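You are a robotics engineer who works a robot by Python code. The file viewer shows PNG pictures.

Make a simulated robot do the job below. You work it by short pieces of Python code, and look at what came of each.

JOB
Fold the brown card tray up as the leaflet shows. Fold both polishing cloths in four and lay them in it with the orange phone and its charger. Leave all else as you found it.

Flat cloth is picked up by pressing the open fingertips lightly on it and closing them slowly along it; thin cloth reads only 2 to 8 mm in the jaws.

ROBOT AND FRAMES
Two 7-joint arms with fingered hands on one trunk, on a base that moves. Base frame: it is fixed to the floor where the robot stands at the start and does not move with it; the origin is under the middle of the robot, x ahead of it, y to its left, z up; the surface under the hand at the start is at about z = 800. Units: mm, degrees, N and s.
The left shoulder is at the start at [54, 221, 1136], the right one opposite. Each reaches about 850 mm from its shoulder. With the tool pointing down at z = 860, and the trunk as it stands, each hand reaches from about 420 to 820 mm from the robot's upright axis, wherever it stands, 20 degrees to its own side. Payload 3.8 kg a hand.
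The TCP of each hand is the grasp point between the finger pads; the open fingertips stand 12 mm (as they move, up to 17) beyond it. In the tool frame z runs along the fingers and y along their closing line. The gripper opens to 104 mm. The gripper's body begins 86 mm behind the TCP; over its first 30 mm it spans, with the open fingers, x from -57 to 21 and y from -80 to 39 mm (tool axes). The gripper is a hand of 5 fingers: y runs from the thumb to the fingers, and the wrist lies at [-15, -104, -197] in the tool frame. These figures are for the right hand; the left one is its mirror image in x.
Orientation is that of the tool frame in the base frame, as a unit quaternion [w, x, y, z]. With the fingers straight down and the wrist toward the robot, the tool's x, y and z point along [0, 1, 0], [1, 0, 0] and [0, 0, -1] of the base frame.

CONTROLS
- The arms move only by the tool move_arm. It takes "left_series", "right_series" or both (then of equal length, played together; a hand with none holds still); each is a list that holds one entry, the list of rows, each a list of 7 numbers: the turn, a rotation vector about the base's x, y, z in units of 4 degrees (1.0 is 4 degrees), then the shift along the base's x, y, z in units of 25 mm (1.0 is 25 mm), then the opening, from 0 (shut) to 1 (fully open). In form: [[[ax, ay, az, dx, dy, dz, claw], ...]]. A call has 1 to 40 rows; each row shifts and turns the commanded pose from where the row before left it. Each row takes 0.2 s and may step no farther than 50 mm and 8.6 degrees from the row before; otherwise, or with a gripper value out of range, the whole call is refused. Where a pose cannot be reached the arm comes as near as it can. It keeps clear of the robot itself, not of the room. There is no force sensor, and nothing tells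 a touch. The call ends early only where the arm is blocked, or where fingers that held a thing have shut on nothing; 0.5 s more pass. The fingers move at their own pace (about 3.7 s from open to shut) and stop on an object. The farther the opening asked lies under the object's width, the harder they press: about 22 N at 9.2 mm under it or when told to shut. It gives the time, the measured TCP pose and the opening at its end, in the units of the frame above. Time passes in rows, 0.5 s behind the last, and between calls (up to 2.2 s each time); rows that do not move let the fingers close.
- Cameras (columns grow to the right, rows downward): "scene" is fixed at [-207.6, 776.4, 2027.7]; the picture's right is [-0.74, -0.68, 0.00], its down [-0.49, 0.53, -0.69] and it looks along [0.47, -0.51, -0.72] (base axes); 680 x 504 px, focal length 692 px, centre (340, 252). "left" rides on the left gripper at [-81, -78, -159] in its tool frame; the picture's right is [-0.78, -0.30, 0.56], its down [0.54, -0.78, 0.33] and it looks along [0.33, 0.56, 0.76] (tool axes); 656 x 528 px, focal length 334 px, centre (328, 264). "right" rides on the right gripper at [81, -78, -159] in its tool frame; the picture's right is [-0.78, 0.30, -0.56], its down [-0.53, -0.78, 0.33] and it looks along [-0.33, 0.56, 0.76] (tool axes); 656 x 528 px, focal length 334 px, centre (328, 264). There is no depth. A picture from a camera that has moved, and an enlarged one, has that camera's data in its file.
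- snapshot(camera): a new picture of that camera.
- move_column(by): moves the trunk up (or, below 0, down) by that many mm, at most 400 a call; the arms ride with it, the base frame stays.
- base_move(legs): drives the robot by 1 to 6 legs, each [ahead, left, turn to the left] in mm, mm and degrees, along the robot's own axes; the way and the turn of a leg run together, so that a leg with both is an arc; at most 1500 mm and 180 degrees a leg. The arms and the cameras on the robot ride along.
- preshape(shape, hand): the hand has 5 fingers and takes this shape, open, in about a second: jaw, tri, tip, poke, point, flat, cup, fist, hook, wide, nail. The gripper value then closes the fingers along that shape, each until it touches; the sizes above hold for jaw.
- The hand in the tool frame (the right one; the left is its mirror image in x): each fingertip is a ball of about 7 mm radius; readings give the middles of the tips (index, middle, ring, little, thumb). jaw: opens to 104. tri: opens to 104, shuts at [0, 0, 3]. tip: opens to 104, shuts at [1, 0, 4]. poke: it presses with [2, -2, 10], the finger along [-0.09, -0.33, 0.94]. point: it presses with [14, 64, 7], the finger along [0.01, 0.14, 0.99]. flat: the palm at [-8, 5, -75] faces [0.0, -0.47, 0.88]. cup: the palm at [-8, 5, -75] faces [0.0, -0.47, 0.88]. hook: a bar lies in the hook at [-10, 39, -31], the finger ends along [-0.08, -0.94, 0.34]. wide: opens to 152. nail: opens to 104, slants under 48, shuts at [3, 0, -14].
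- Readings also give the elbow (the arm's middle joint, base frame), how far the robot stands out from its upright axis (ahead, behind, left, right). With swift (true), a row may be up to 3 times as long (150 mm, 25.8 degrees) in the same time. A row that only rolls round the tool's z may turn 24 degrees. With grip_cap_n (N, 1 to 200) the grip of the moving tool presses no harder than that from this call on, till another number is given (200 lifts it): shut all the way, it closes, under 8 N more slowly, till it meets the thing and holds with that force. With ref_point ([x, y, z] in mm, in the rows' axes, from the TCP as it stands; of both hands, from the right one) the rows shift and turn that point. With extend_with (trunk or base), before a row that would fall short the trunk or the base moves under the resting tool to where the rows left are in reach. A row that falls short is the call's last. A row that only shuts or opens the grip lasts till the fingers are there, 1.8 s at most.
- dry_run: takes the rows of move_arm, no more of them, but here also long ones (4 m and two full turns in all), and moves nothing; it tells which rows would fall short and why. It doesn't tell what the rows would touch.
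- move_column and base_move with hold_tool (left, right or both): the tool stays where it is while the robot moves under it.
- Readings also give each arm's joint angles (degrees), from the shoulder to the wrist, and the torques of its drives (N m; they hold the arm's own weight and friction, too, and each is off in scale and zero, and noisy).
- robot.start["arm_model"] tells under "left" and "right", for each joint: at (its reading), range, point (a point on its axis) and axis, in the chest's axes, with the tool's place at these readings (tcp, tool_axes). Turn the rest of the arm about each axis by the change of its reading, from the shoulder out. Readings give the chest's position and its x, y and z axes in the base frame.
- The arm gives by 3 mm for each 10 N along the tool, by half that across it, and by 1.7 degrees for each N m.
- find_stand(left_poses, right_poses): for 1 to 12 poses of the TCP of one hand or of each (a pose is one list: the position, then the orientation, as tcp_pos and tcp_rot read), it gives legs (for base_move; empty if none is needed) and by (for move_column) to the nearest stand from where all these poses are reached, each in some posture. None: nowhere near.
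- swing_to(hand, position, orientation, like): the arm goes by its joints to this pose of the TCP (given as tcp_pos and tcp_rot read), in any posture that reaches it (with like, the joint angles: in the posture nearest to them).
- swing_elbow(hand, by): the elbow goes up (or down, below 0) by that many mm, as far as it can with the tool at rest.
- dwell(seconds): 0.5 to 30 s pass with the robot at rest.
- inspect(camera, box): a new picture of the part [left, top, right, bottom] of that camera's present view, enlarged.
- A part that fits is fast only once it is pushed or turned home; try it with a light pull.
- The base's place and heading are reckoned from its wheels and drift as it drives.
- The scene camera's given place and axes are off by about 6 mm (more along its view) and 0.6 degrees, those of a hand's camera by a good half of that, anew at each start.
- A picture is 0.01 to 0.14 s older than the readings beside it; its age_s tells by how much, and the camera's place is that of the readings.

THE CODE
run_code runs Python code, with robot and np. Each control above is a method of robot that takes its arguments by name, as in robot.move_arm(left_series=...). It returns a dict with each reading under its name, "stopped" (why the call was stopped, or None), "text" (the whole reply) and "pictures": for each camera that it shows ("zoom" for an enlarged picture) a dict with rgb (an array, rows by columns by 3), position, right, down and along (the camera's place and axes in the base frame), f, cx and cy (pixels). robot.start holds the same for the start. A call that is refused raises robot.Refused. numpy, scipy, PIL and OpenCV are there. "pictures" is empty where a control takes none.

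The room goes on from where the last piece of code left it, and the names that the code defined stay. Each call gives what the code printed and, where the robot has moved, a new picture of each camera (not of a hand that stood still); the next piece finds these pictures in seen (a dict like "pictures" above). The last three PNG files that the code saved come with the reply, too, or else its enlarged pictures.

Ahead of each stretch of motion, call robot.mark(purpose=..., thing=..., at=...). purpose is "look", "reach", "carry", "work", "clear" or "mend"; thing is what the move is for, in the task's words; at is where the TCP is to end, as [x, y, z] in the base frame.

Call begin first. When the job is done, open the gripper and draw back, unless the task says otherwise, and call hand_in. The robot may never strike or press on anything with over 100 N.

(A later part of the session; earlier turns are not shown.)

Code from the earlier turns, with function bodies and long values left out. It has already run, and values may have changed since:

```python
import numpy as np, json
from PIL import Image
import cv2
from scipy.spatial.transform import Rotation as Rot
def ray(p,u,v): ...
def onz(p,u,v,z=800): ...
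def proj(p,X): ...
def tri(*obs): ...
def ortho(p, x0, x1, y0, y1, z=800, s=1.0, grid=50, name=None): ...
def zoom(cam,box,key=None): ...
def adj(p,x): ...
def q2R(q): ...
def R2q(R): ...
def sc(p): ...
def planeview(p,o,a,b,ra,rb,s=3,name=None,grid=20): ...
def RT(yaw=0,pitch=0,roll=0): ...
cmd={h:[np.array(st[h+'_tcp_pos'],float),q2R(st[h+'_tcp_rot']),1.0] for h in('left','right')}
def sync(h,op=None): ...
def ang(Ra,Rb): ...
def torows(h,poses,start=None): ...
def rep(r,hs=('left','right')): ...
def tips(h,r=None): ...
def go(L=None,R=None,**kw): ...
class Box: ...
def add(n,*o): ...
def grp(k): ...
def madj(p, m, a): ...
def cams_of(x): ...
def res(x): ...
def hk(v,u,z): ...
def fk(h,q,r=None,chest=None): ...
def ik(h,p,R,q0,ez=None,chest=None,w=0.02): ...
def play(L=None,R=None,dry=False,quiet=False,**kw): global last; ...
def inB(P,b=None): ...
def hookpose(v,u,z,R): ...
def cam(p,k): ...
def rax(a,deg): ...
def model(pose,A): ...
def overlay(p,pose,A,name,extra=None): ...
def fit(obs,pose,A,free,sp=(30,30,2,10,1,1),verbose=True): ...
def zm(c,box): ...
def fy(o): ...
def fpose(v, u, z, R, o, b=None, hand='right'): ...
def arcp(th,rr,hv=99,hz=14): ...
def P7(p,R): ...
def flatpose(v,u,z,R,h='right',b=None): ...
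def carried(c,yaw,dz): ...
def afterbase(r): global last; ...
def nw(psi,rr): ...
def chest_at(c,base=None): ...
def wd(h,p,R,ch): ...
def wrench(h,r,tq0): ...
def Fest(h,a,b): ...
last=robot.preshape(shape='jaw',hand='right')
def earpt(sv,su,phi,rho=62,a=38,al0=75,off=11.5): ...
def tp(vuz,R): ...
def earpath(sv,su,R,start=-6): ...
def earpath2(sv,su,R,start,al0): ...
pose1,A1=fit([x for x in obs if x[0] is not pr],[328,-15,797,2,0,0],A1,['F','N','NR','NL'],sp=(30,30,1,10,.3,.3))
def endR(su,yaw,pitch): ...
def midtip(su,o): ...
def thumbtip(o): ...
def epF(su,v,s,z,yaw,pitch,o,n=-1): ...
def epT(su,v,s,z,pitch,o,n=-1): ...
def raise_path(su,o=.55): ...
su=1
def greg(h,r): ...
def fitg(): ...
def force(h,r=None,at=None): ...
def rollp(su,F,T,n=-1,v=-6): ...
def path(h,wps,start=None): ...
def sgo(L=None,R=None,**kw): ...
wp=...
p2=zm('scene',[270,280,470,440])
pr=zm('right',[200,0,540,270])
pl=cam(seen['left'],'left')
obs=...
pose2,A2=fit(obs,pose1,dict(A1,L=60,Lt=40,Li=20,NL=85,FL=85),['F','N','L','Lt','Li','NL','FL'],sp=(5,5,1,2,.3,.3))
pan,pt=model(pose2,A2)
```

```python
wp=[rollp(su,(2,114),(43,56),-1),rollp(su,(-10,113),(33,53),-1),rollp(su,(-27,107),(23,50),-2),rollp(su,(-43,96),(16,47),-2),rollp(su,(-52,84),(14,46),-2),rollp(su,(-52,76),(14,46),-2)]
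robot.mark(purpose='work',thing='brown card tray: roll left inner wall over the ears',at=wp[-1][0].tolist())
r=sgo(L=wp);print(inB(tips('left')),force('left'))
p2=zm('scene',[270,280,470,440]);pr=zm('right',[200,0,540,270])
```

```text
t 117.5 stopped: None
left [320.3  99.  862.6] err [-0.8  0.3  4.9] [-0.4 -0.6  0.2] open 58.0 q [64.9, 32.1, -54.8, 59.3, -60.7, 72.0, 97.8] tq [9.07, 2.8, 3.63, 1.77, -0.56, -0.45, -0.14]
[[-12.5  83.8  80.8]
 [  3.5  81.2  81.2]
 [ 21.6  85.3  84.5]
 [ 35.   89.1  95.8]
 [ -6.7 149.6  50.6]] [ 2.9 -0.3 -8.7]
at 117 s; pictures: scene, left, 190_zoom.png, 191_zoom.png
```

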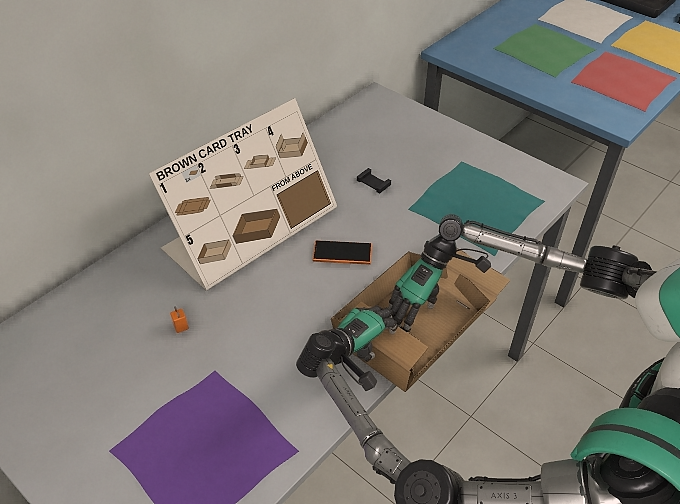

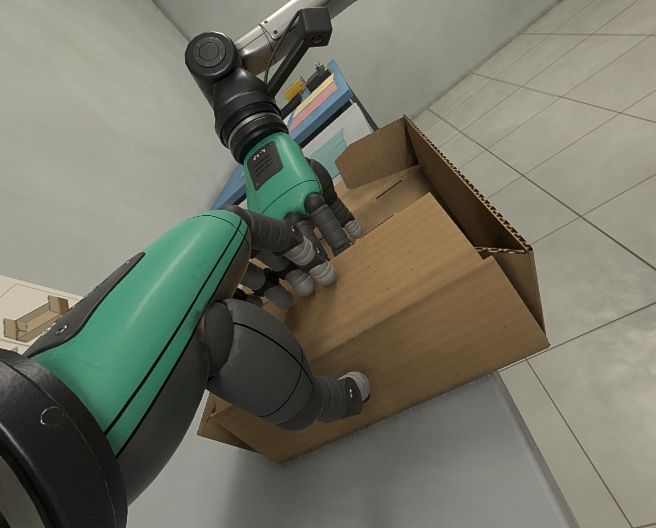

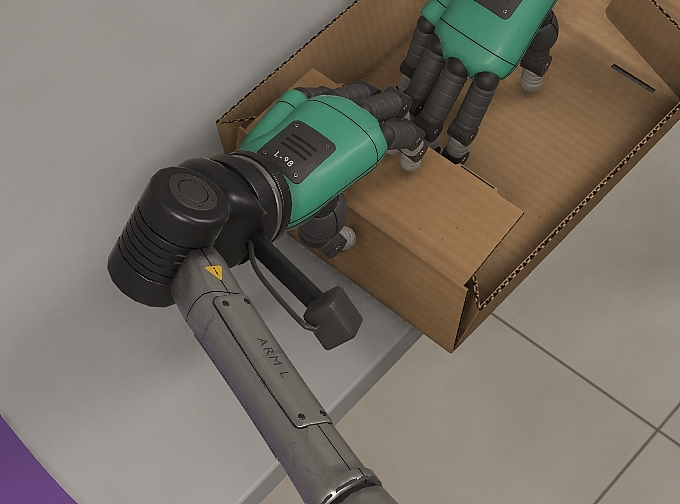

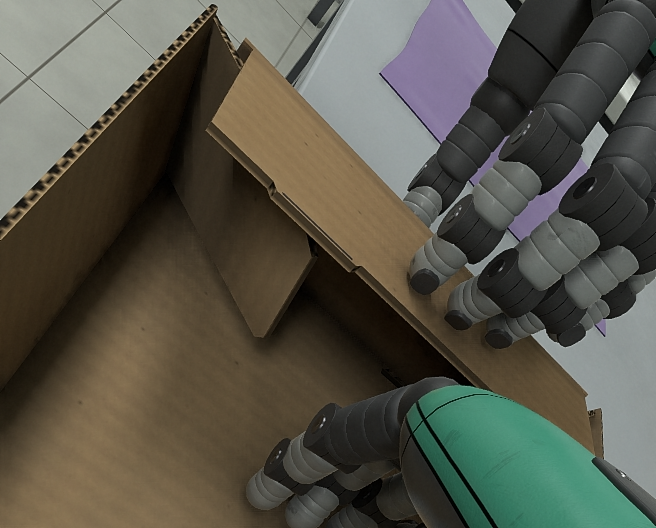

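```python
pl=cam(seen['left'],'left')
obs=[(p2,'inL_N',523,212),(p2,'inL_F',313,68),(p2,'outL_N',469,285),(p2,'wallFL',218,122),(p2,'wallNL',480,309),(p2,'slotNR_i',612,66),(p2,'slotNR_o',655,91),(p2,'baseNL',453,350),
(pl,'outL_N',493,256),(pl,'inL_N',430,192),(pl,'baseNL',549,345),(pl,'baseFL',277,462),(pl,'wallNL',530,250),(pl,'wallNR',404,117),(pl,'wallFL',198,432),
(pr,'earNL_in',265,337),(pr,'inL_N',207,129),(pr,'wallNL',216,10),(pr,'outL_N',245,41),(pr,'outL_F',586,396)]
pose2,A2=fit(obs,pose2,dict(A2,L=100,Lt=45,Li=30,NL=125,FL=125,F=78,N=78),['F','N','L','Lt','Li','NL'],sp=(5,5,1,2,.3,.3))
overlay(pr,pose2,A2,'a.png',tips('left'))
pan,pt=model(pose2,A2);print({k:inB(pt[k])[0].tolist() for k in('outL_N','inL_N','baseNL','earNL_tip','earNL_ch','earNL_in')})
```

```text
pose [ 3.305e+02 -1.780e+01  7.965e+02  1.400e+00 -4.000e-01  5.000e-01] {'F': np.float64(77.2), 'N': np.float64(78.1), 'L': np.float64(99.1), 'Lt': np.float64(64.3), 'Li': np.float64(10.3), 'NL': np.float64(133.0)} res mm [1.3 1.2 2.7 1.8 0.9 1.9 0.9 3.  1.1 1.4 3.  0.9 0.5 1.4 3.1 2.  1.4 0.4
 1.2 5. ]
{'outL_N': [-96.6, 132.1, 66.7], 'inL_N': [-90.2, 65.9, 74.5], 'baseNL': [-97.6, 139.3, 4.3], 'earNL_tip': [-41.8, 75.8, 58.6], 'earNL_ch': [-61.9, 93.0, 66.5], 'earNL_in': [-34.4, 76.0, 22.0]}
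at 117 s; pictures: a.png
```

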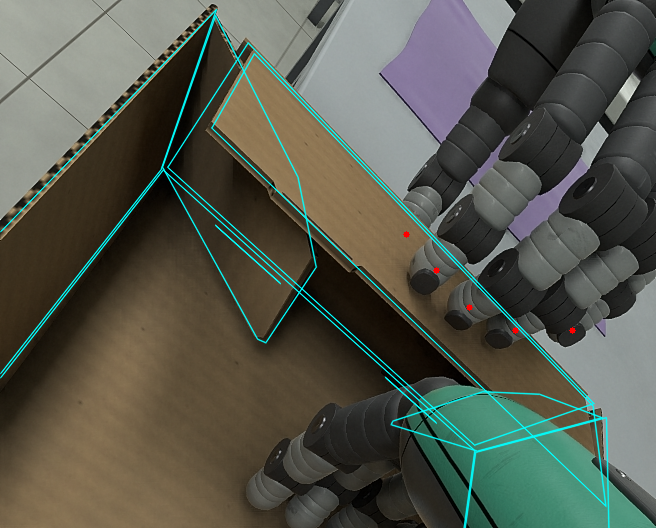

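```python
wp=[rollp(su,(-44,92),(18,48),-2),rollp(su,(-24,107),(27,51),-3)]
robot.mark(purpose='work',thing='brown card tray: let the left ears swing square under the flap',at=wp[-1][0].tolist())
r=sgo(L=wp);print(inB(tips('left')),force('left'))
p2=zm('scene',[270,280,470,440]);pr=zm('right',[200,0,540,270])
```

```text
t 119.5 stopped: None
left [319.3 120.5 875.7] err [-1.   0.3  0.6] [ 0.1 -0.2  0.1] open 60.5 q [59.7, 27.7, -44.2, 43.5, -44.9, 84.0, 81.9] tq [11.61, 2.99, 4.52, 5.12, 0.68, 0.18, 0.07]
[[-13.2 111.3 106.3]
 [  3.8 112.  106.9]
 [ 20.5 114.2 109.1]
 [ 35.9 121.9 120.2]
 [ -7.  164.4  51.1]] [ 0.  -0.6 -1.9]
at 120 s; pictures: scene, left, 195_zoom.png, 196_zoom.png
```

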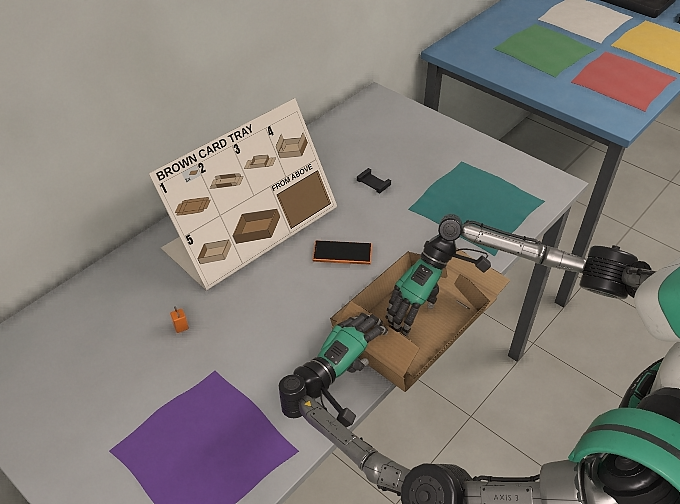

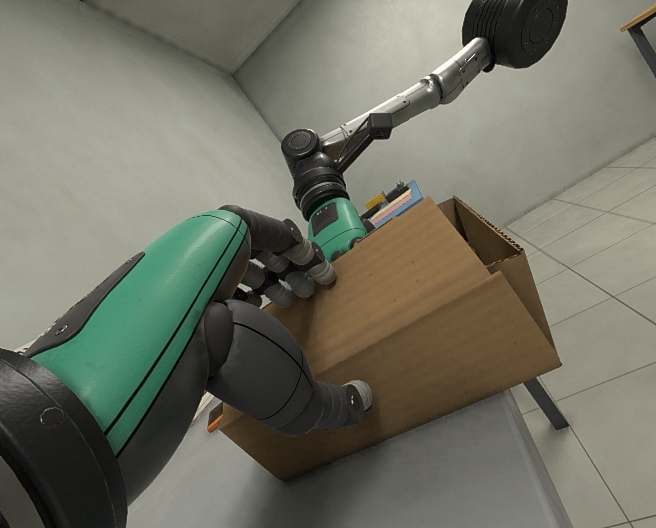

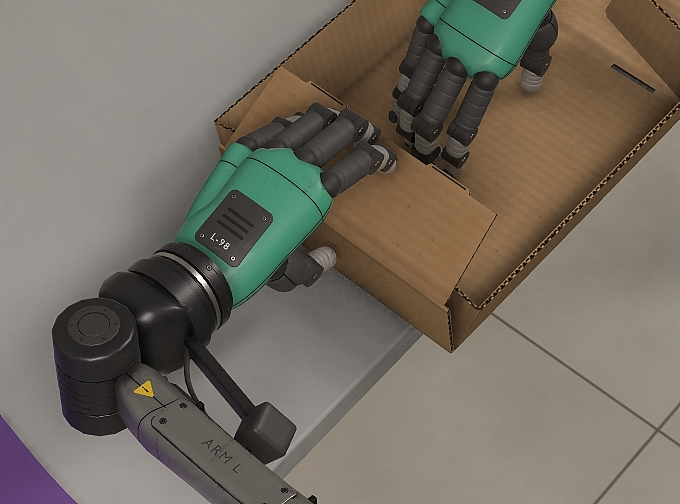

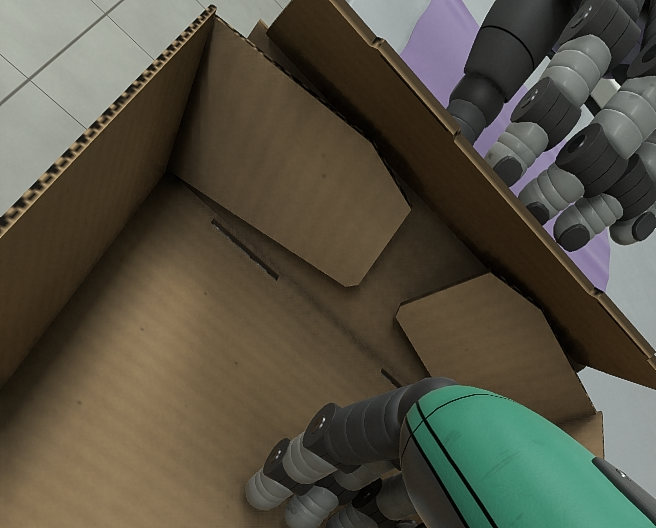

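```python
wp=[rollp(su,(-38,99),(19,48),-2),rollp(su,(-47,86),(15,46),-2),rollp(su,(-49,73),(14,46),-2),rollp(su,(-47,60),(14,44),-2)]
robot.mark(purpose='work',thing='brown card tray: roll left inner wall over the ears',at=wp[-1][0].tolist())
r=sgo(L=wp);print(inB(tips('left')),force('left'))
p2=zm('scene',[270,280,470,440]);pr=zm('right',[200,0,540,270])
```

```text
t 121.7 stopped: None
left [319.9 101.1 853.1] err [-1.1  0.4  4.3] [-0.2 -0.4 -0. ] open 46.6 q [68.9, 32.4, -60.7, 62.1, -67.6, 70.7, 104.3] tq [9.71, 2.07, 3.88, 2.13, -0.19, -0.48, -0.08]
[[-13.4  88.7  63.4]
 [  3.6  86.8  64.5]
 [ 19.5  92.1  67. ]
 [ 36.   93.7  78.4]
 [ -7.2 146.1  48.9]] [ 2.6 -1.3 -7.9]
at 122 s; pictures: scene, left, 200_zoom.png, 201_zoom.png
```

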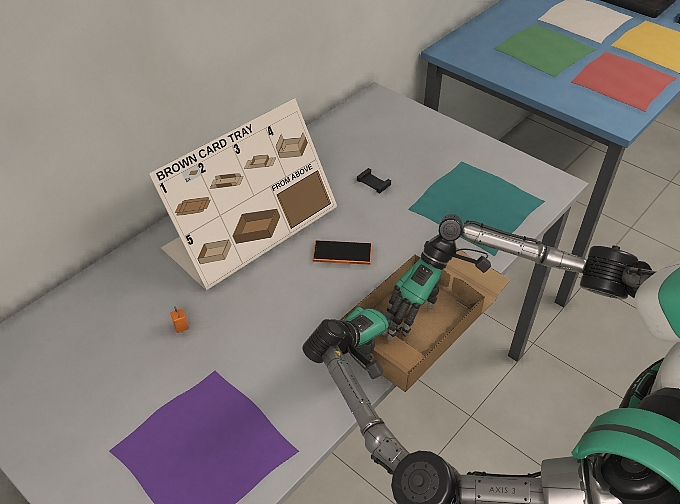

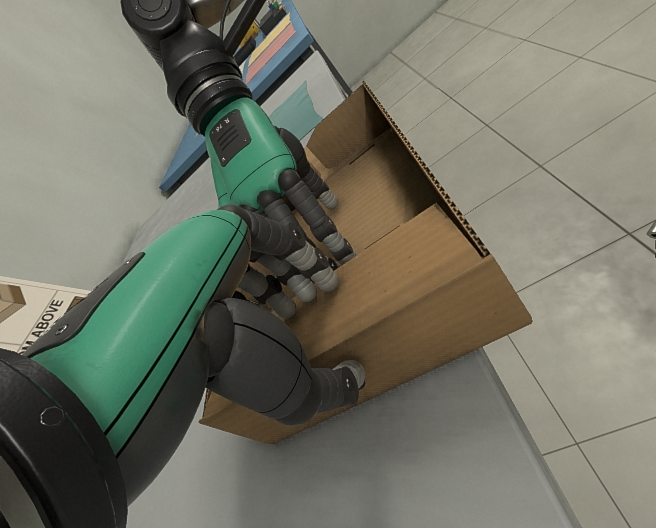

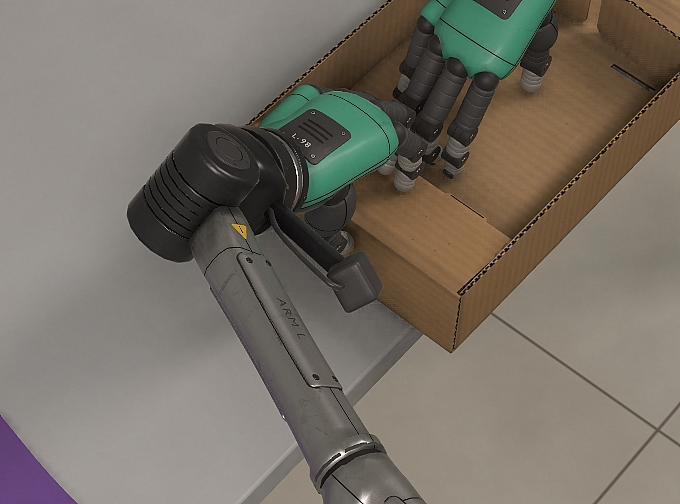

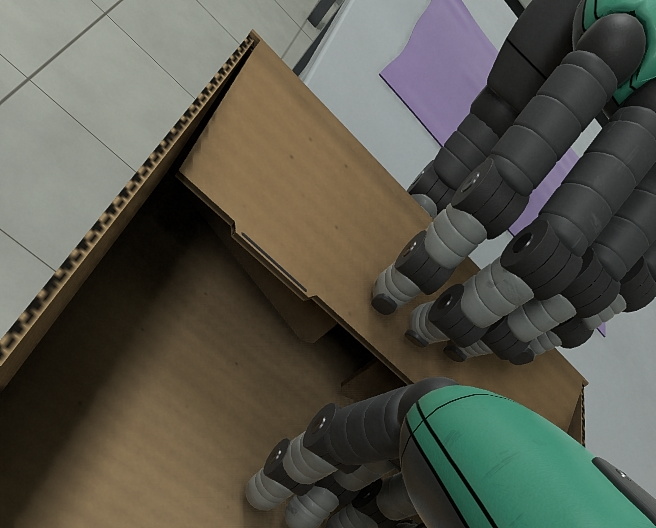

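```python
wp=[rollp(su,(-42,48),(15,40),-2),rollp(su,(-35,37),(15,34),-2),rollp(su,(-26,29),(15,28),-2)]
r=sgo(L=wp);print(inB(tips('left')),force('left'))
p2=zm('scene',[270,280,470,440]);pr=zm('right',[200,0,540,270])
```

```text
t 123.4 stopped: None
left [320.  103.3 856.3] err [-0.7 -7.8 31. ] [-4.4 -1.1 -0.4] open 45.1 q [72.3, 30.9, -63.3, 63.1, -75.7, 72.5, 110.4] tq [-4.21, 8.88, -10.14, -6.21, -5.08, 1.84, -0.73]
[[-13.4  88.1  62.3]
 [  3.9  85.5  62.8]
 [ 21.1  94.6  66.4]
 [ 35.5  94.5  77.2]
 [ -6.3 145.6  58.1]] [  0.7   8.8 -38.9]
at 123 s; pictures: scene, left, 205_zoom.png, 206_zoom.png
```

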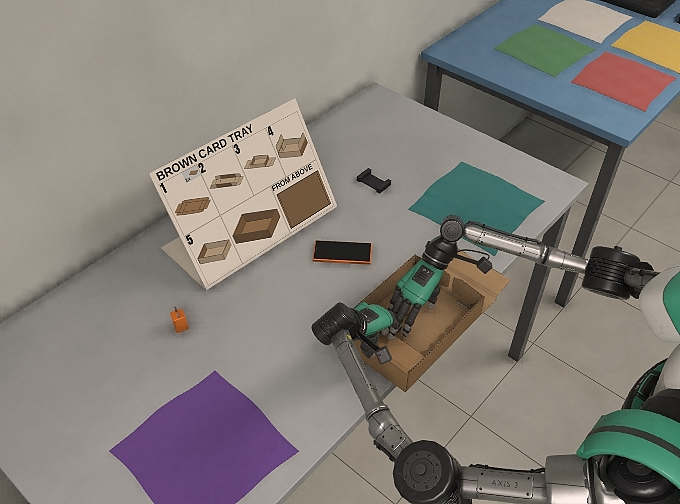

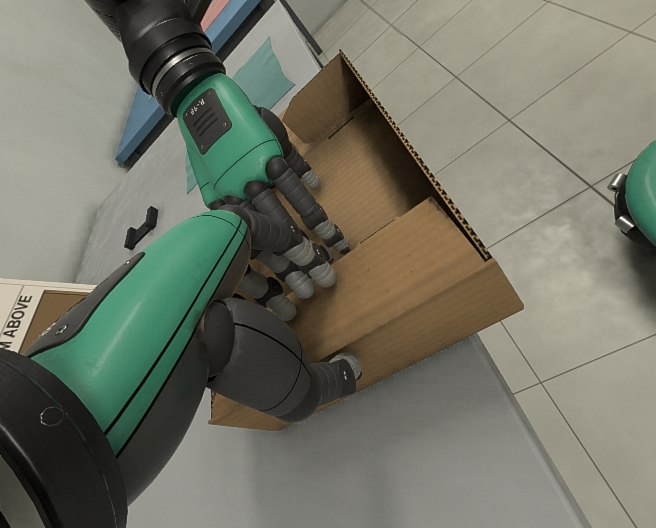

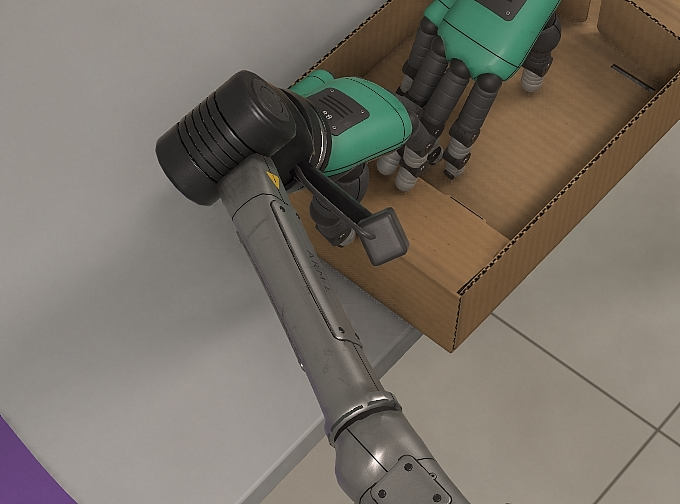

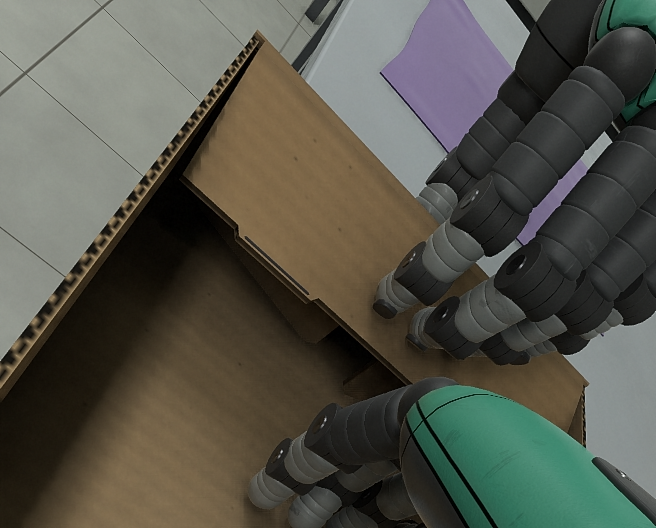

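```python
obs=[(p2,'outL_N',459,295),(p2,'wallNL',461,293),(p2,'slotNR_i',612,66),(p2,'baseNL',453,351),(p2,'inL_N',514,241),
(pr,'earNL_in',318,343),(pr,'inL_N',185,177),(pr,'wallNL',259,36),(pr,'outL_N',262,36),(pr,'outL_F',587,383),(pr,'earFL_in',342,386)]
pose3,A3=fit(obs,pose2,dict(A2,L=92,Lt=80,Li=30,NL=110,FL=110,F=89,N=89),['N','L','Lt','Li','NL','FL'],sp=(1,1,1,1,.3,.3))
print(last['left_fingertips'],cmd['left'][2])
wp=[rollp(su,(-45,55),(17,43),-2),rollp(su,(-50,75),(19,46),-2),rollp(su,(-48,88),(19,47),-2)]
robot.mark(purpose='mend',thing='brown card tray: unload the jammed left ears',at=wp[-1][0].tolist())
r=sgo(L=wp);print(inB(tips('left')),force('left'),r['left_fingertips'],cmd['left'][2])
p2=zm('scene',[270,280,470,440]);pr=zm('right',[200,0,540,270])
```

```text
pose [ 3.312e+02 -1.700e+01  7.964e+02  1.600e+00 -6.000e-01  4.000e-01] {'N': np.float64(91.7), 'L': np.float64(92.5), 'Lt': np.float64(94.3), 'Li': np.float64(7.2), 'NL': np.float64(104.2), 'FL': np.float64(110.9)} res mm [1.6 2.  0.6 2.2 1.1 1.8 1.  2.8 0.7 6.2 6. ]
[[-6.2, 34.8, 3.5], [11.1, 37.3, 3.5], [28.3, 28.4, -0.7], [42.8, 29.5, -11.2], [0.4, -22.9, 1.9]] 0.24987650249585103
t 125.1 stopped: None
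left [319.7 103.8 866. ] err [-1.2  0.3  1.9] [-0.3 -0.2  0.1] open 64.6 q [62.0, 31.1, -50.1, 56.0, -56.6, 74.9, 93.0] tq [11.29, 1.88, 6.22, 4.12, 0.67, 0.12, -0.01]
[[-12.8  88.4  88.7]
 [  3.8  86.5  90. ]
 [ 21.4  89.1  91.6]
 [ 35.9  95.  104. ]
 [ -7.5 155.5  48.4]] [ 0.2 -0.4 -1.6] [[-5.5, 38.7, 4.3], [11.0, 40.9, 4.2], [28.6, 39.6, 1.6], [43.2, 41.1, -12.0], [-0.3, -39.7, 3.2]] 0.6118548461583599
at 125 s; pictures: scene, left, 210_zoom.png, 211_zoom.png
```

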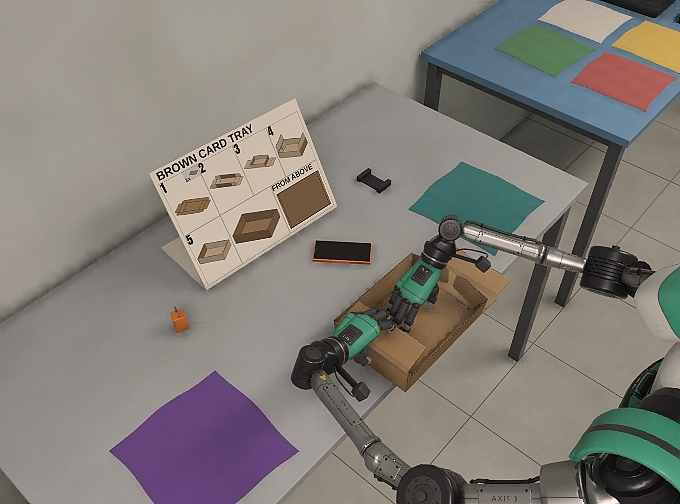

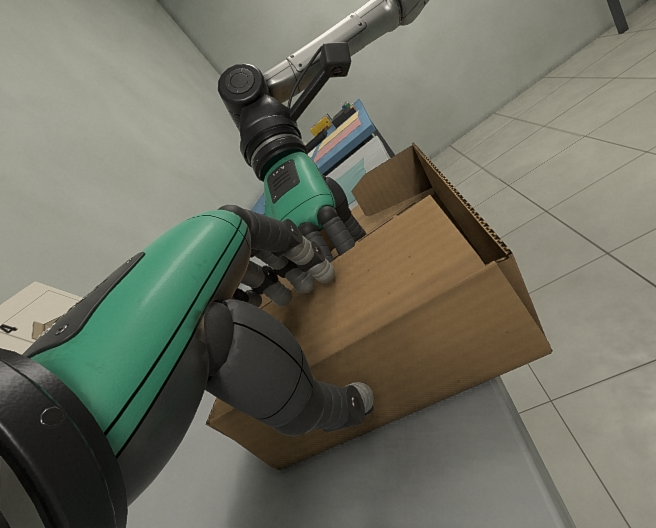

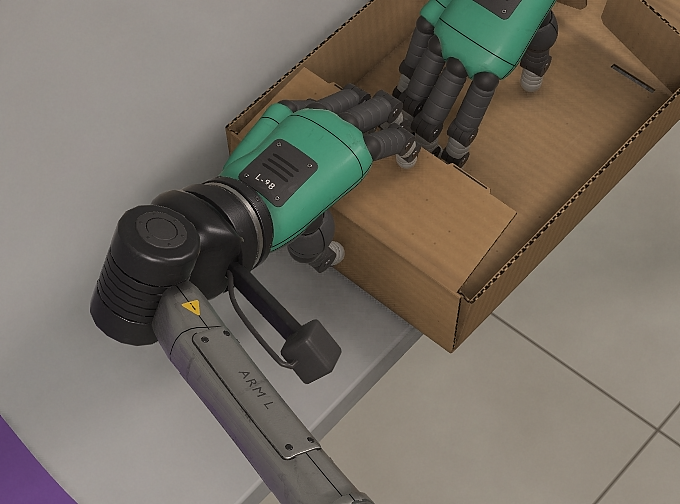

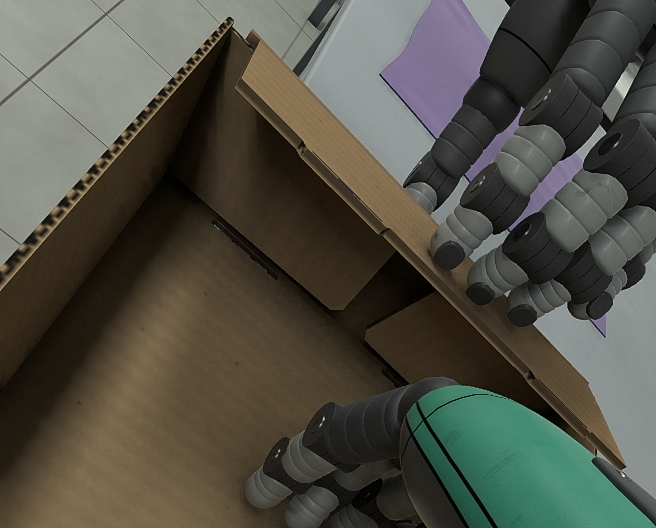

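```python
pl=cam(seen['left'],'left')
obs=[(p2,'outL_N',459,295),(p2,'wallNL',471,302),(p2,'slotNR_i',612,66),(p2,'baseNL',453,351),(p2,'inL_N',516,212),(p2,'inL_F',302,67),(p2,'wallFL',227,127),
(pl,'outL_N',495,261),(pl,'inL_N',430,195),(pl,'baseNL',552,350),(pl,'baseFL',277,468),(pl,'wallNL',511,253),(pl,'wallNR',413,144),
(pr,'earNL_in',345,308),(pr,'inL_N',237,85),(pr,'inL_F',622,468),(pr,'wallNL',233,23),(pr,'outL_N',252,35),(pr,'earFL_in',366,329),(pr,'slotNL_o',212,219),(pr,'slotNL_i',278,277)]
pose3,A3=fit(obs,pose2,dict(A2,L=92,Lt=60,Li=10,NL=98,FL=98,F=83,N=83),['N','F','L','Lt','Li','NL','FL'],sp=(2,2,1,1,.3,.3))
pan,pt=model(pose3,A3);print({k:inB(pt[k])[0].tolist() for k in('outL_N','inL_N','baseNL','earNL_ch','earNL_in','earFL_ch','earFL_in')})
pz=zm('right',[290,90,410,210]);overlay(pz,pose3,A3,'a.png');Image.fromarray(cv2.convertScaleAbs(pz['rgb'],alpha=2.2)).save('b.png')
```

```text
pose [ 3.301e+02 -1.730e+01  7.966e+02  1.300e+00 -4.000e-01  4.000e-01] {'N': np.float64(84.2), 'F': np.float64(84.7), 'L': np.float64(93.2), 'Lt': np.float64(39.4), 'Li': np.float64(35.9), 'NL': np.float64(95.3), 'FL': np.float64(93.3)} res mm [2.5 1.7 2.2 2.6 1.2 2.5 1.8 1.1 1.6 1.6 1.5 1.6 1.1 2.5 1.3 5.  0.5 1.4
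 1.  2.9 2.7]
{'outL_N': [-96.5, 139.4, 67.4], 'inL_N': [-90.2, 75.7, 83.6], 'baseNL': [-97.6, 140.0, 4.2], 'earNL_ch': [-37.6, 132.6, 64.1], 'earNL_in': [-8.2, 130.2, 17.7], 'earFL_ch': [38.9, 133.9, 63.1], 'earFL_in': [9.2, 133.1, 16.9]}
at 125 s; pictures: a.png, b.png
```

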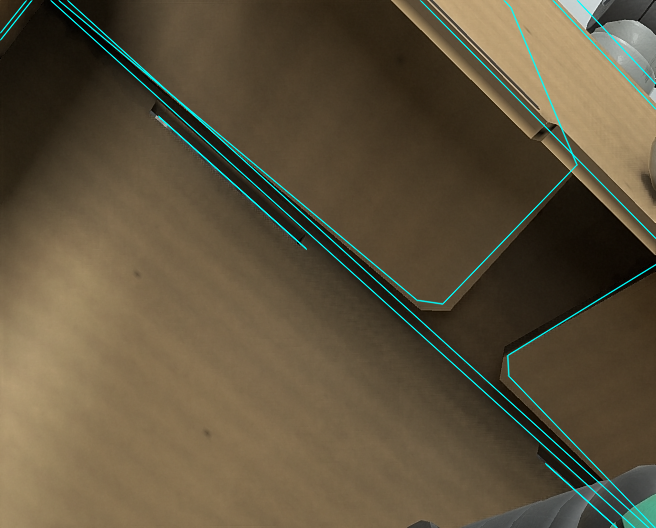

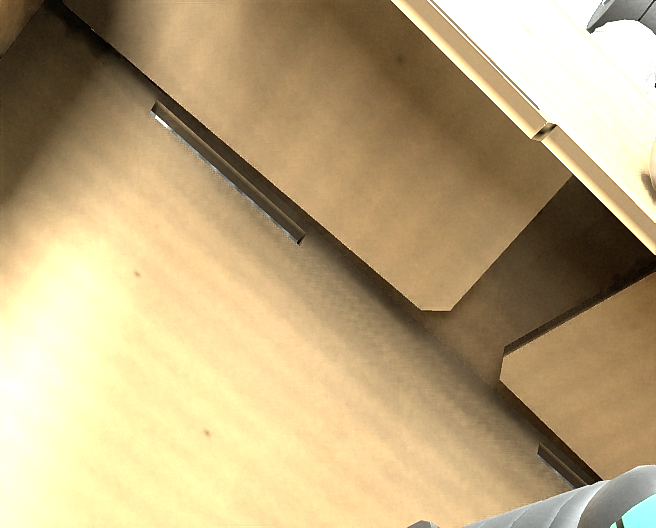

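```python
B=BT=Box((330.5,-17.3),1.5,794)
wp=[rollp(su,(-45,76),(19,45),-2),rollp(su,(-40,63),(18,43),-2),rollp(su,(-36,51),(18,40),-2)]
robot.mark(purpose='work',thing='brown card tray: roll left inner wall down',at=wp[-1][0].tolist())
r=sgo(L=wp);print(inB(tips('left')),force('left'),r['left_fingertips'],cmd['left'][2])
p2=zm('scene',[270,280,470,440]);pr=zm('right',[200,0,540,270])
```

```text
t 126.8 stopped: None
left [320.4 109.  847. ] err [-0.8 -1.3  4.7] [-0.7 -0.3  0. ] open 39.4 q [69.1, 31.8, -60.3, 61.1, -70.5, 72.4, 104.7] tq [9.17, 2.41, 4.06, 1.46, -0.34, -0.18, -0.08]
[[-13.2  98.7  55.1]
 [  3.6  98.   55.3]
 [ 21.7  98.6  57.8]
 [ 35.4 100.5  71.2]
 [ -6.  153.3  44.3]] [ 1.8  0.2 -8. ] [[-6.4, 27.7, 3.8], [10.4, 28.3, 3.8], [28.5, 28.3, 1.3], [42.3, 29.2, -12.1], [0.8, -28.0, 2.9]] 0.38581468595775714
at 127 s; pictures: scene, left, 216_zoom.png, 217_zoom.png
```

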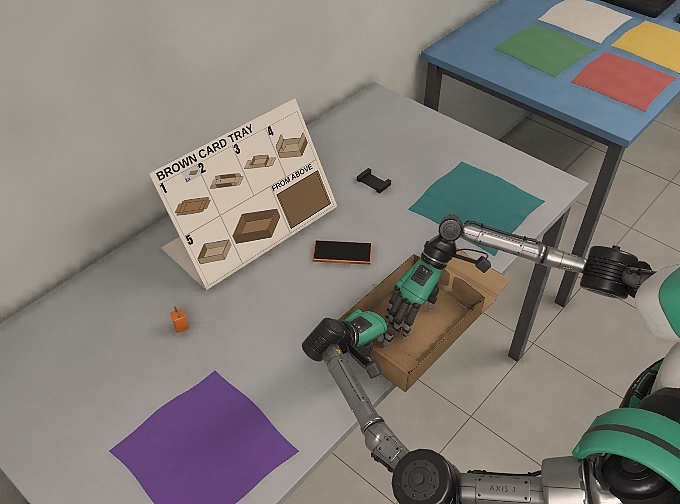

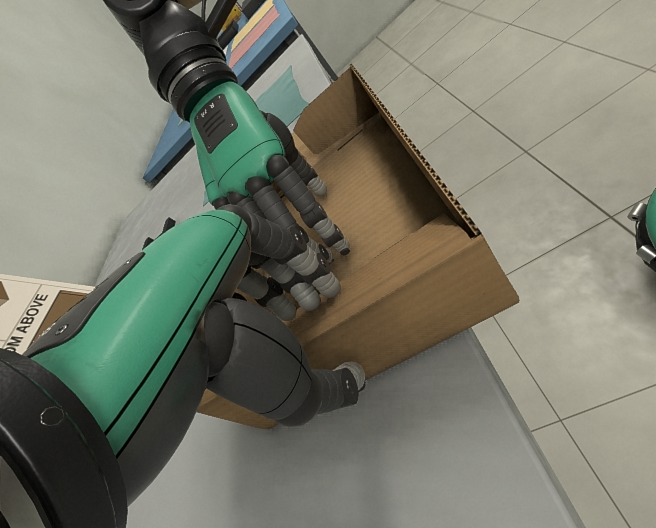

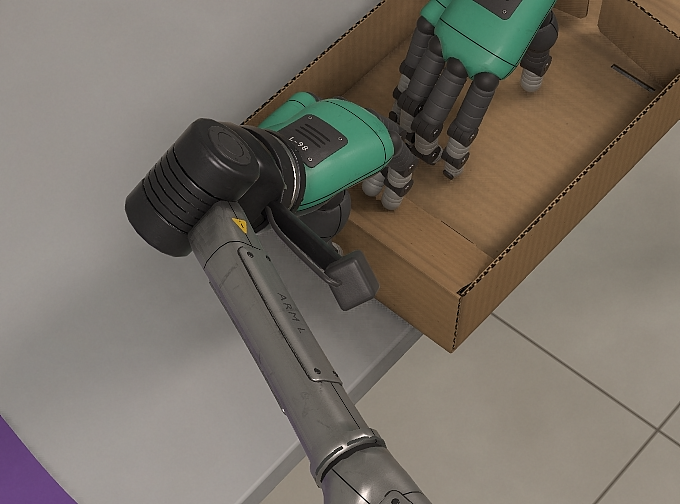

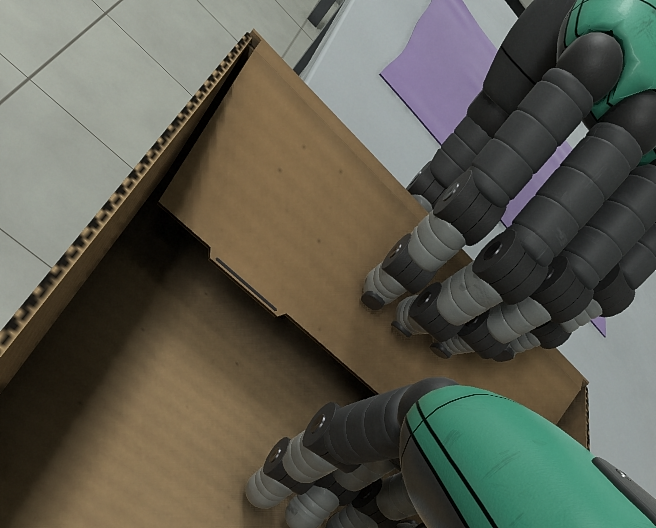

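```python
wp=[rollp(su,(-31,40),(17,35),-2),rollp(su,(-24,31),(16,29),-2)]
r=sgo(L=wp);print(inB(tips('left')),force('left'),r['left_fingertips'],cmd['left'][2])
pr=zm('right',[200,0,540,270])
```

```text
t 128.4 stopped: None
left [320.5 113.4 829.4] err [-0.5 -1.5  2.6] [-0.2 -0.3 -0. ] open 29.6 q [71.7, 30.7, -65.2, 61.9, -77.3, 71.9, 109.6] tq [11.44, 3.38, 4.74, 1.47, -0.08, 0.24, -0.03]
[[-11.7 109.9  32.8]
 [  4.7 109.1  33.2]
 [ 19.7 109.4  36.7]
 [ 36.6 112.6  48.5]
 [ -6.9 148.3  33.6]] [-0.   2.5 -4. ] [[-5.2, 20.8, 3.7], [11.2, 21.6, 3.4], [26.3, 21.5, 0.0], [43.2, 19.0, -11.9], [-0.4, -17.5, 0.9]] 0.24059757752171237
at 128 s; pictures: scene, left, 221_zoom.png
```

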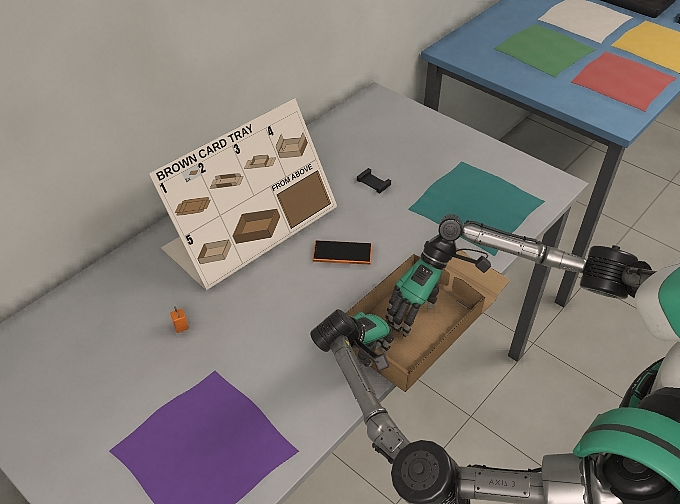

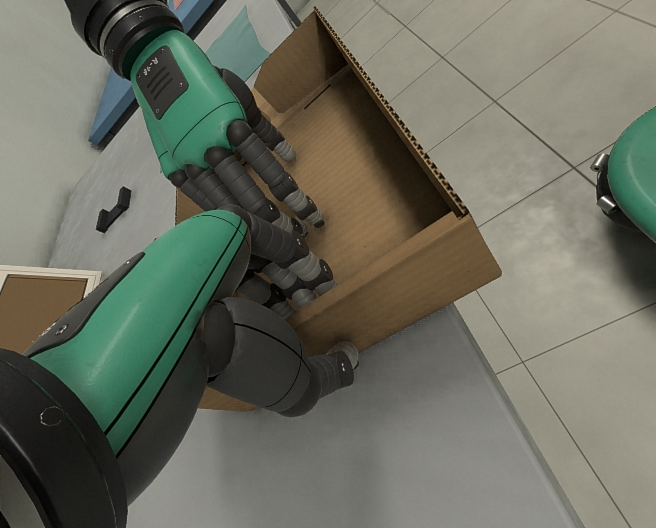

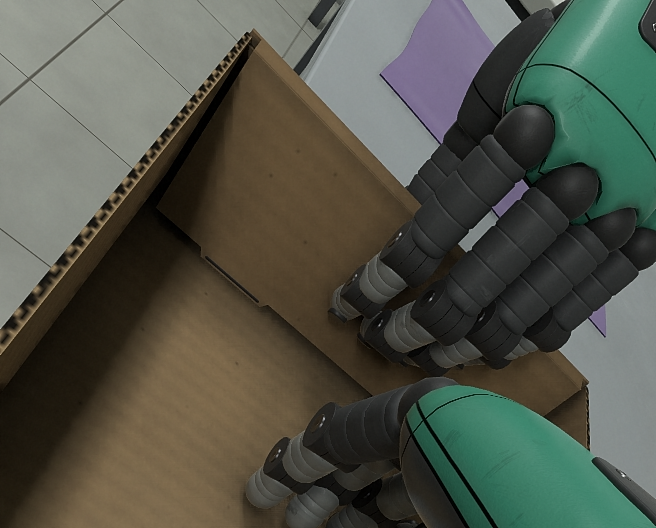

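```python
Rr=endR(su,90,0)
wp=[(B(-6,su*(136.5-2),30),Rr,.15,-2),(B(-6,su*(136.5+0),29),Rr,.07,-2),(None,None,0,-1),(None,None,0,-2)]
robot.mark(purpose='work',thing='brown card tray: press left inner wall out till the tabs click',at=wp[1][0].tolist())
r=sgo(L=wp);print(inB(tips('left')),force('left'),r['left_fingertips'])
pr=zm('right',[260,40,460,240]);p2=zm('scene',[340,320,440,400])
```

```text
t 130.3 stopped: None
left [320.2 114.6 828.9] err [-0.7 -4.4  5.9] [-0.6 -0.5 -0.4] open 23.6 q [72.7, 30.4, -66.5, 62.3, -79.0, 72.2, 110.9] tq [9.23, 6.58, 3.73, -0.53, -1.03, 0.7, -0.04]
[[-13.  113.2  31.5]
 [  4.  113.5  32. ]
 [ 20.6 113.6  36.2]
 [ 35.6 115.6  47.2]
 [ -7.9 144.5  33.7]] [-0.5  7.  -6.9] [[-6.1, 18.9, 3.5], [10.9, 18.5, 3.2], [27.5, 18.4, -0.9], [42.7, 16.4, -11.8], [-1.2, -12.3, 1.1]]
at 130 s; pictures: scene, left, 225_zoom.png, 226_zoom.png
```

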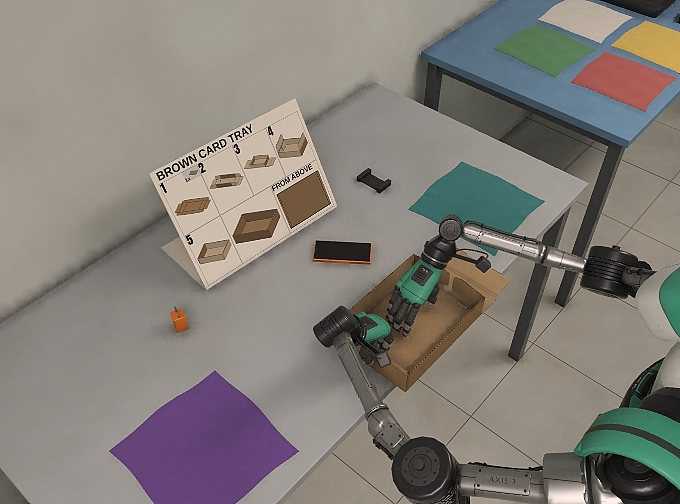

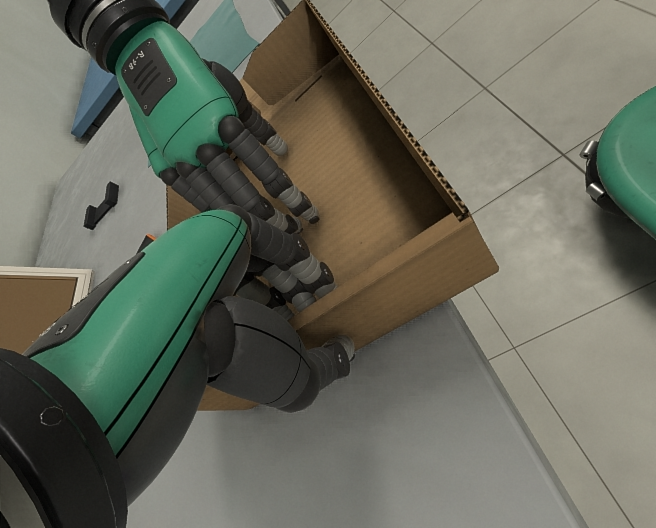

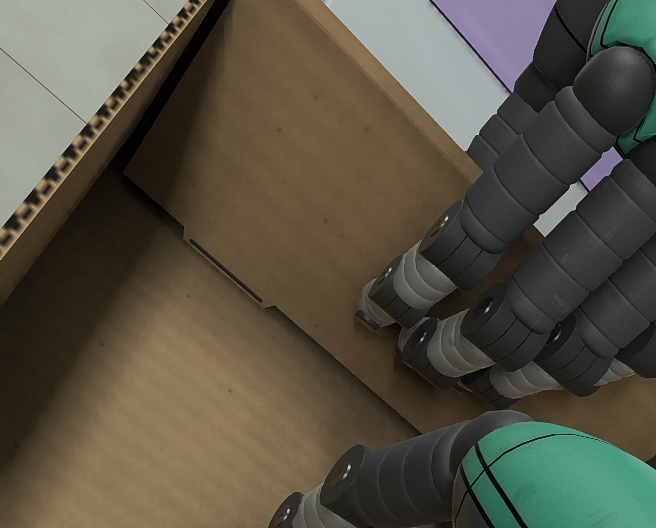

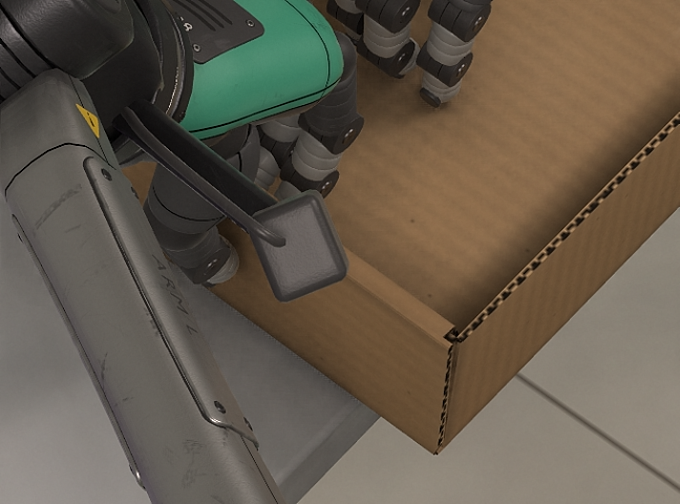

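```python
Rr=endR(su,90,2)
wp=[(B(-6,su*(136.5-3),33),Rr,.29,-2),(B(-6,su*(136.5-4),20),Rr,.29,-2),(B(-6,su*(136.5-3),20),Rr,.15,-2),(B(-6,su*(136.5+1),23),Rr,0,-2),(B(-6,su*(136.5+4),25),Rr,0,-2),(None,None,0,-2)]
r=sgo(L=wp);print(inB(tips('left')),force('left'),r['left_fingertips'])
pr=zm('right',[260,40,460,240]);p2=zm('scene',[340,320,440,400])
```

```text
t 133.8 stopped: None
left [319.5 122.8 815.6] err [-1.3 -0.2 -3.4] [ 0.2 -0.1 -0.1] open 16.0 q [71.2, 30.8, -65.8, 60.8, -77.8, 71.9, 108.2] tq [14.31, 3.11, 7.84, 3.19, 0.52, -0.09, 0.13]
[[-13.4 126.4  18.5]
 [  3.7 124.4  19.4]
 [ 19.6 124.   23.1]
 [ 35.2 124.4  35.9]
 [ -8.  144.   21.4]] [0.4 2.  2.9] [[-6.0, 13.9, 3.5], [11.0, 15.8, 2.7], [26.9, 16.3, -0.9], [42.6, 16.3, -13.7], [-0.7, -3.6, 0.1]]
at 134 s; pictures: scene, left, 230_zoom.png, 231_zoom.png
```

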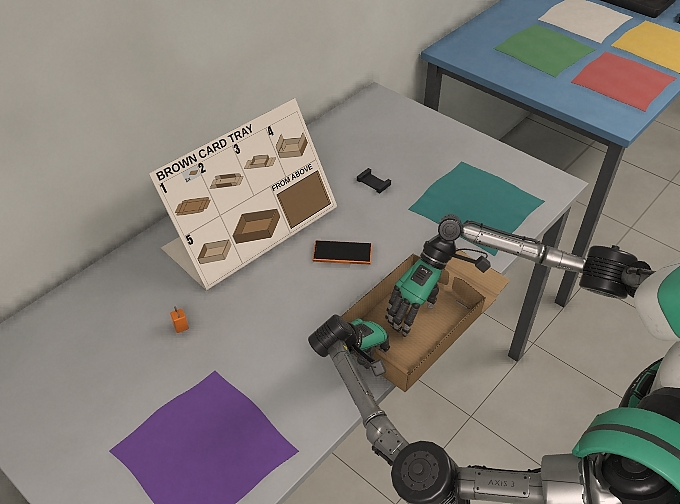

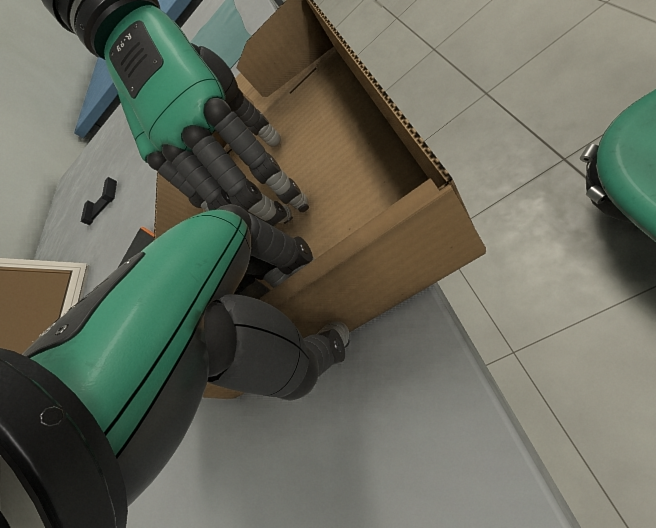

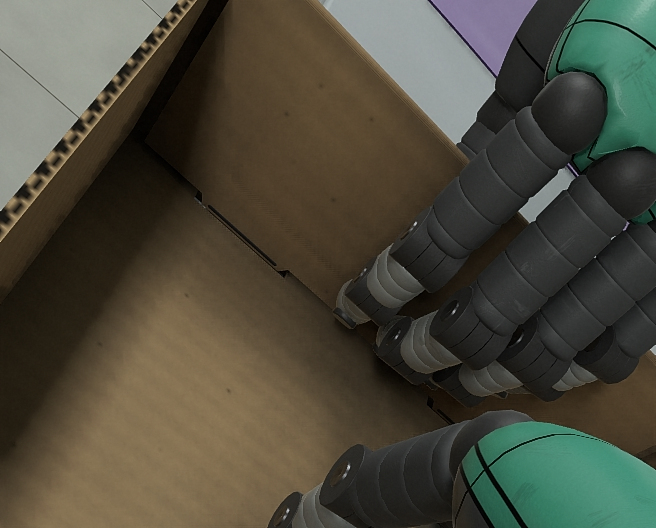

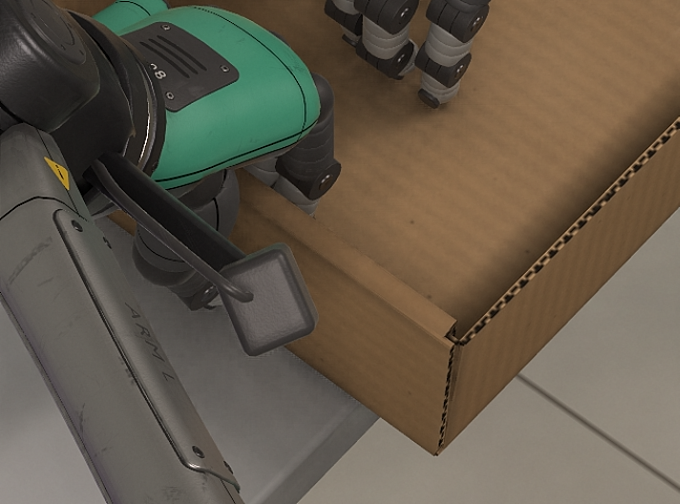

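```python
print(last['text'][-600:])
pz=zm('right',[305,100,375,160]);Image.fromarray(cv2.convertScaleAbs(pz['rgb'],alpha=2.0)).save('b.png')
pz=zm('left',[400,150,500,270]);Image.fromarray(pz['rgb']).save('a.png')
```

```text
rtips: [[5.6, 47.4, 4.2], [-11.1, 47.6, 2.9], [-27.4, 48.9, 0.1], [-43.0, 50.5, -14.9], [1.0, -50.2, 3.2]]
right_joint angles: [61.1, 13.4, -41.4, 57.3, 73.7, -80.3, -66.7]
right_joint torques: [3.36, 2.42, -1.64, -1.57, -1.69, -0.15, -0.32]
right_elbow: [45.9, -275.0, 992.2]
left joints allow a turn about the tool's z of: [30.0, -40.0]
trunk travel left (down, up): [-225.0, 231.0]
robot x, y, heading: [-259.7, -16.5, 1.7]
stands out: [650.0, 370.0, 420.0, 350.0]
chest position: [-248.1, -14.0, 1153.2]
chest axes: [[0.9899, 0.0316, -0.1379], [-0.0319, 0.9995, 0.0001], [0.1379, 0.0043, 0.9904]]
at 134 s; pictures: b.png, a.png
```

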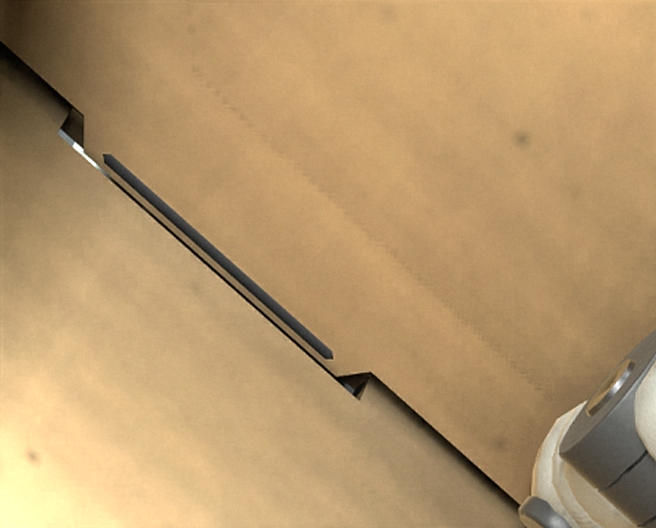

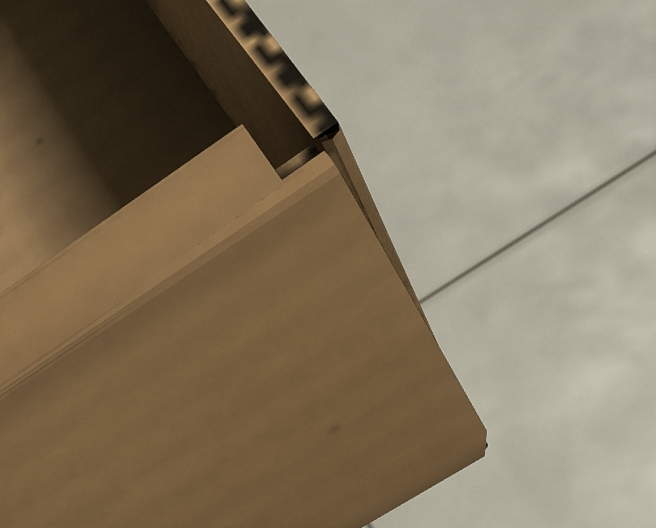

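```python
wp=[(B(-6,su*(136.5+4),15),Rr,0,-3),(None,None,0,-1)]
robot.mark(purpose='work',thing='brown card tray: press left inner wall down into its slots',at=wp[0][0].tolist())
r=sgo(L=wp);print(inB(tips('left')),force('left'),r['left_fingertips'])
pz=zm('right',[305,100,375,160]);Image.fromarray(cv2.convertScaleAbs(pz['rgb'],alpha=2.0)).save('b.png')
pz=zm('left',[400,150,500,270]);Image.fromarray(pz['rgb']).save('a.png')
```

```text
t 134.9 stopped: None
left [319.9 122.2 814.8] err [-0.9 -0.8  5.8] [-0.3 -0.4 -0.1] open 13.1 q [70.9, 30.6, -65.6, 60.2, -77.6, 71.6, 107.5] tq [9.2, 2.29, 3.78, 1.05, -0.38, -0.62, -0.14]
[[-12.9 125.7  17.8]
 [  4.  123.8  18.8]
 [ 19.9 123.4  22.6]
 [ 35.6 123.9  35.5]
 [ -8.2 143.2  19.5]] [ 3.6 -0.5 -9.6] [[-6.0, 13.9, 3.5], [11.0, 15.8, 2.7], [26.9, 16.3, -0.9], [42.6, 16.3, -13.7], [-1.2, -3.5, 1.2]]
at 135 s; pictures: scene, b.png, a.png
```

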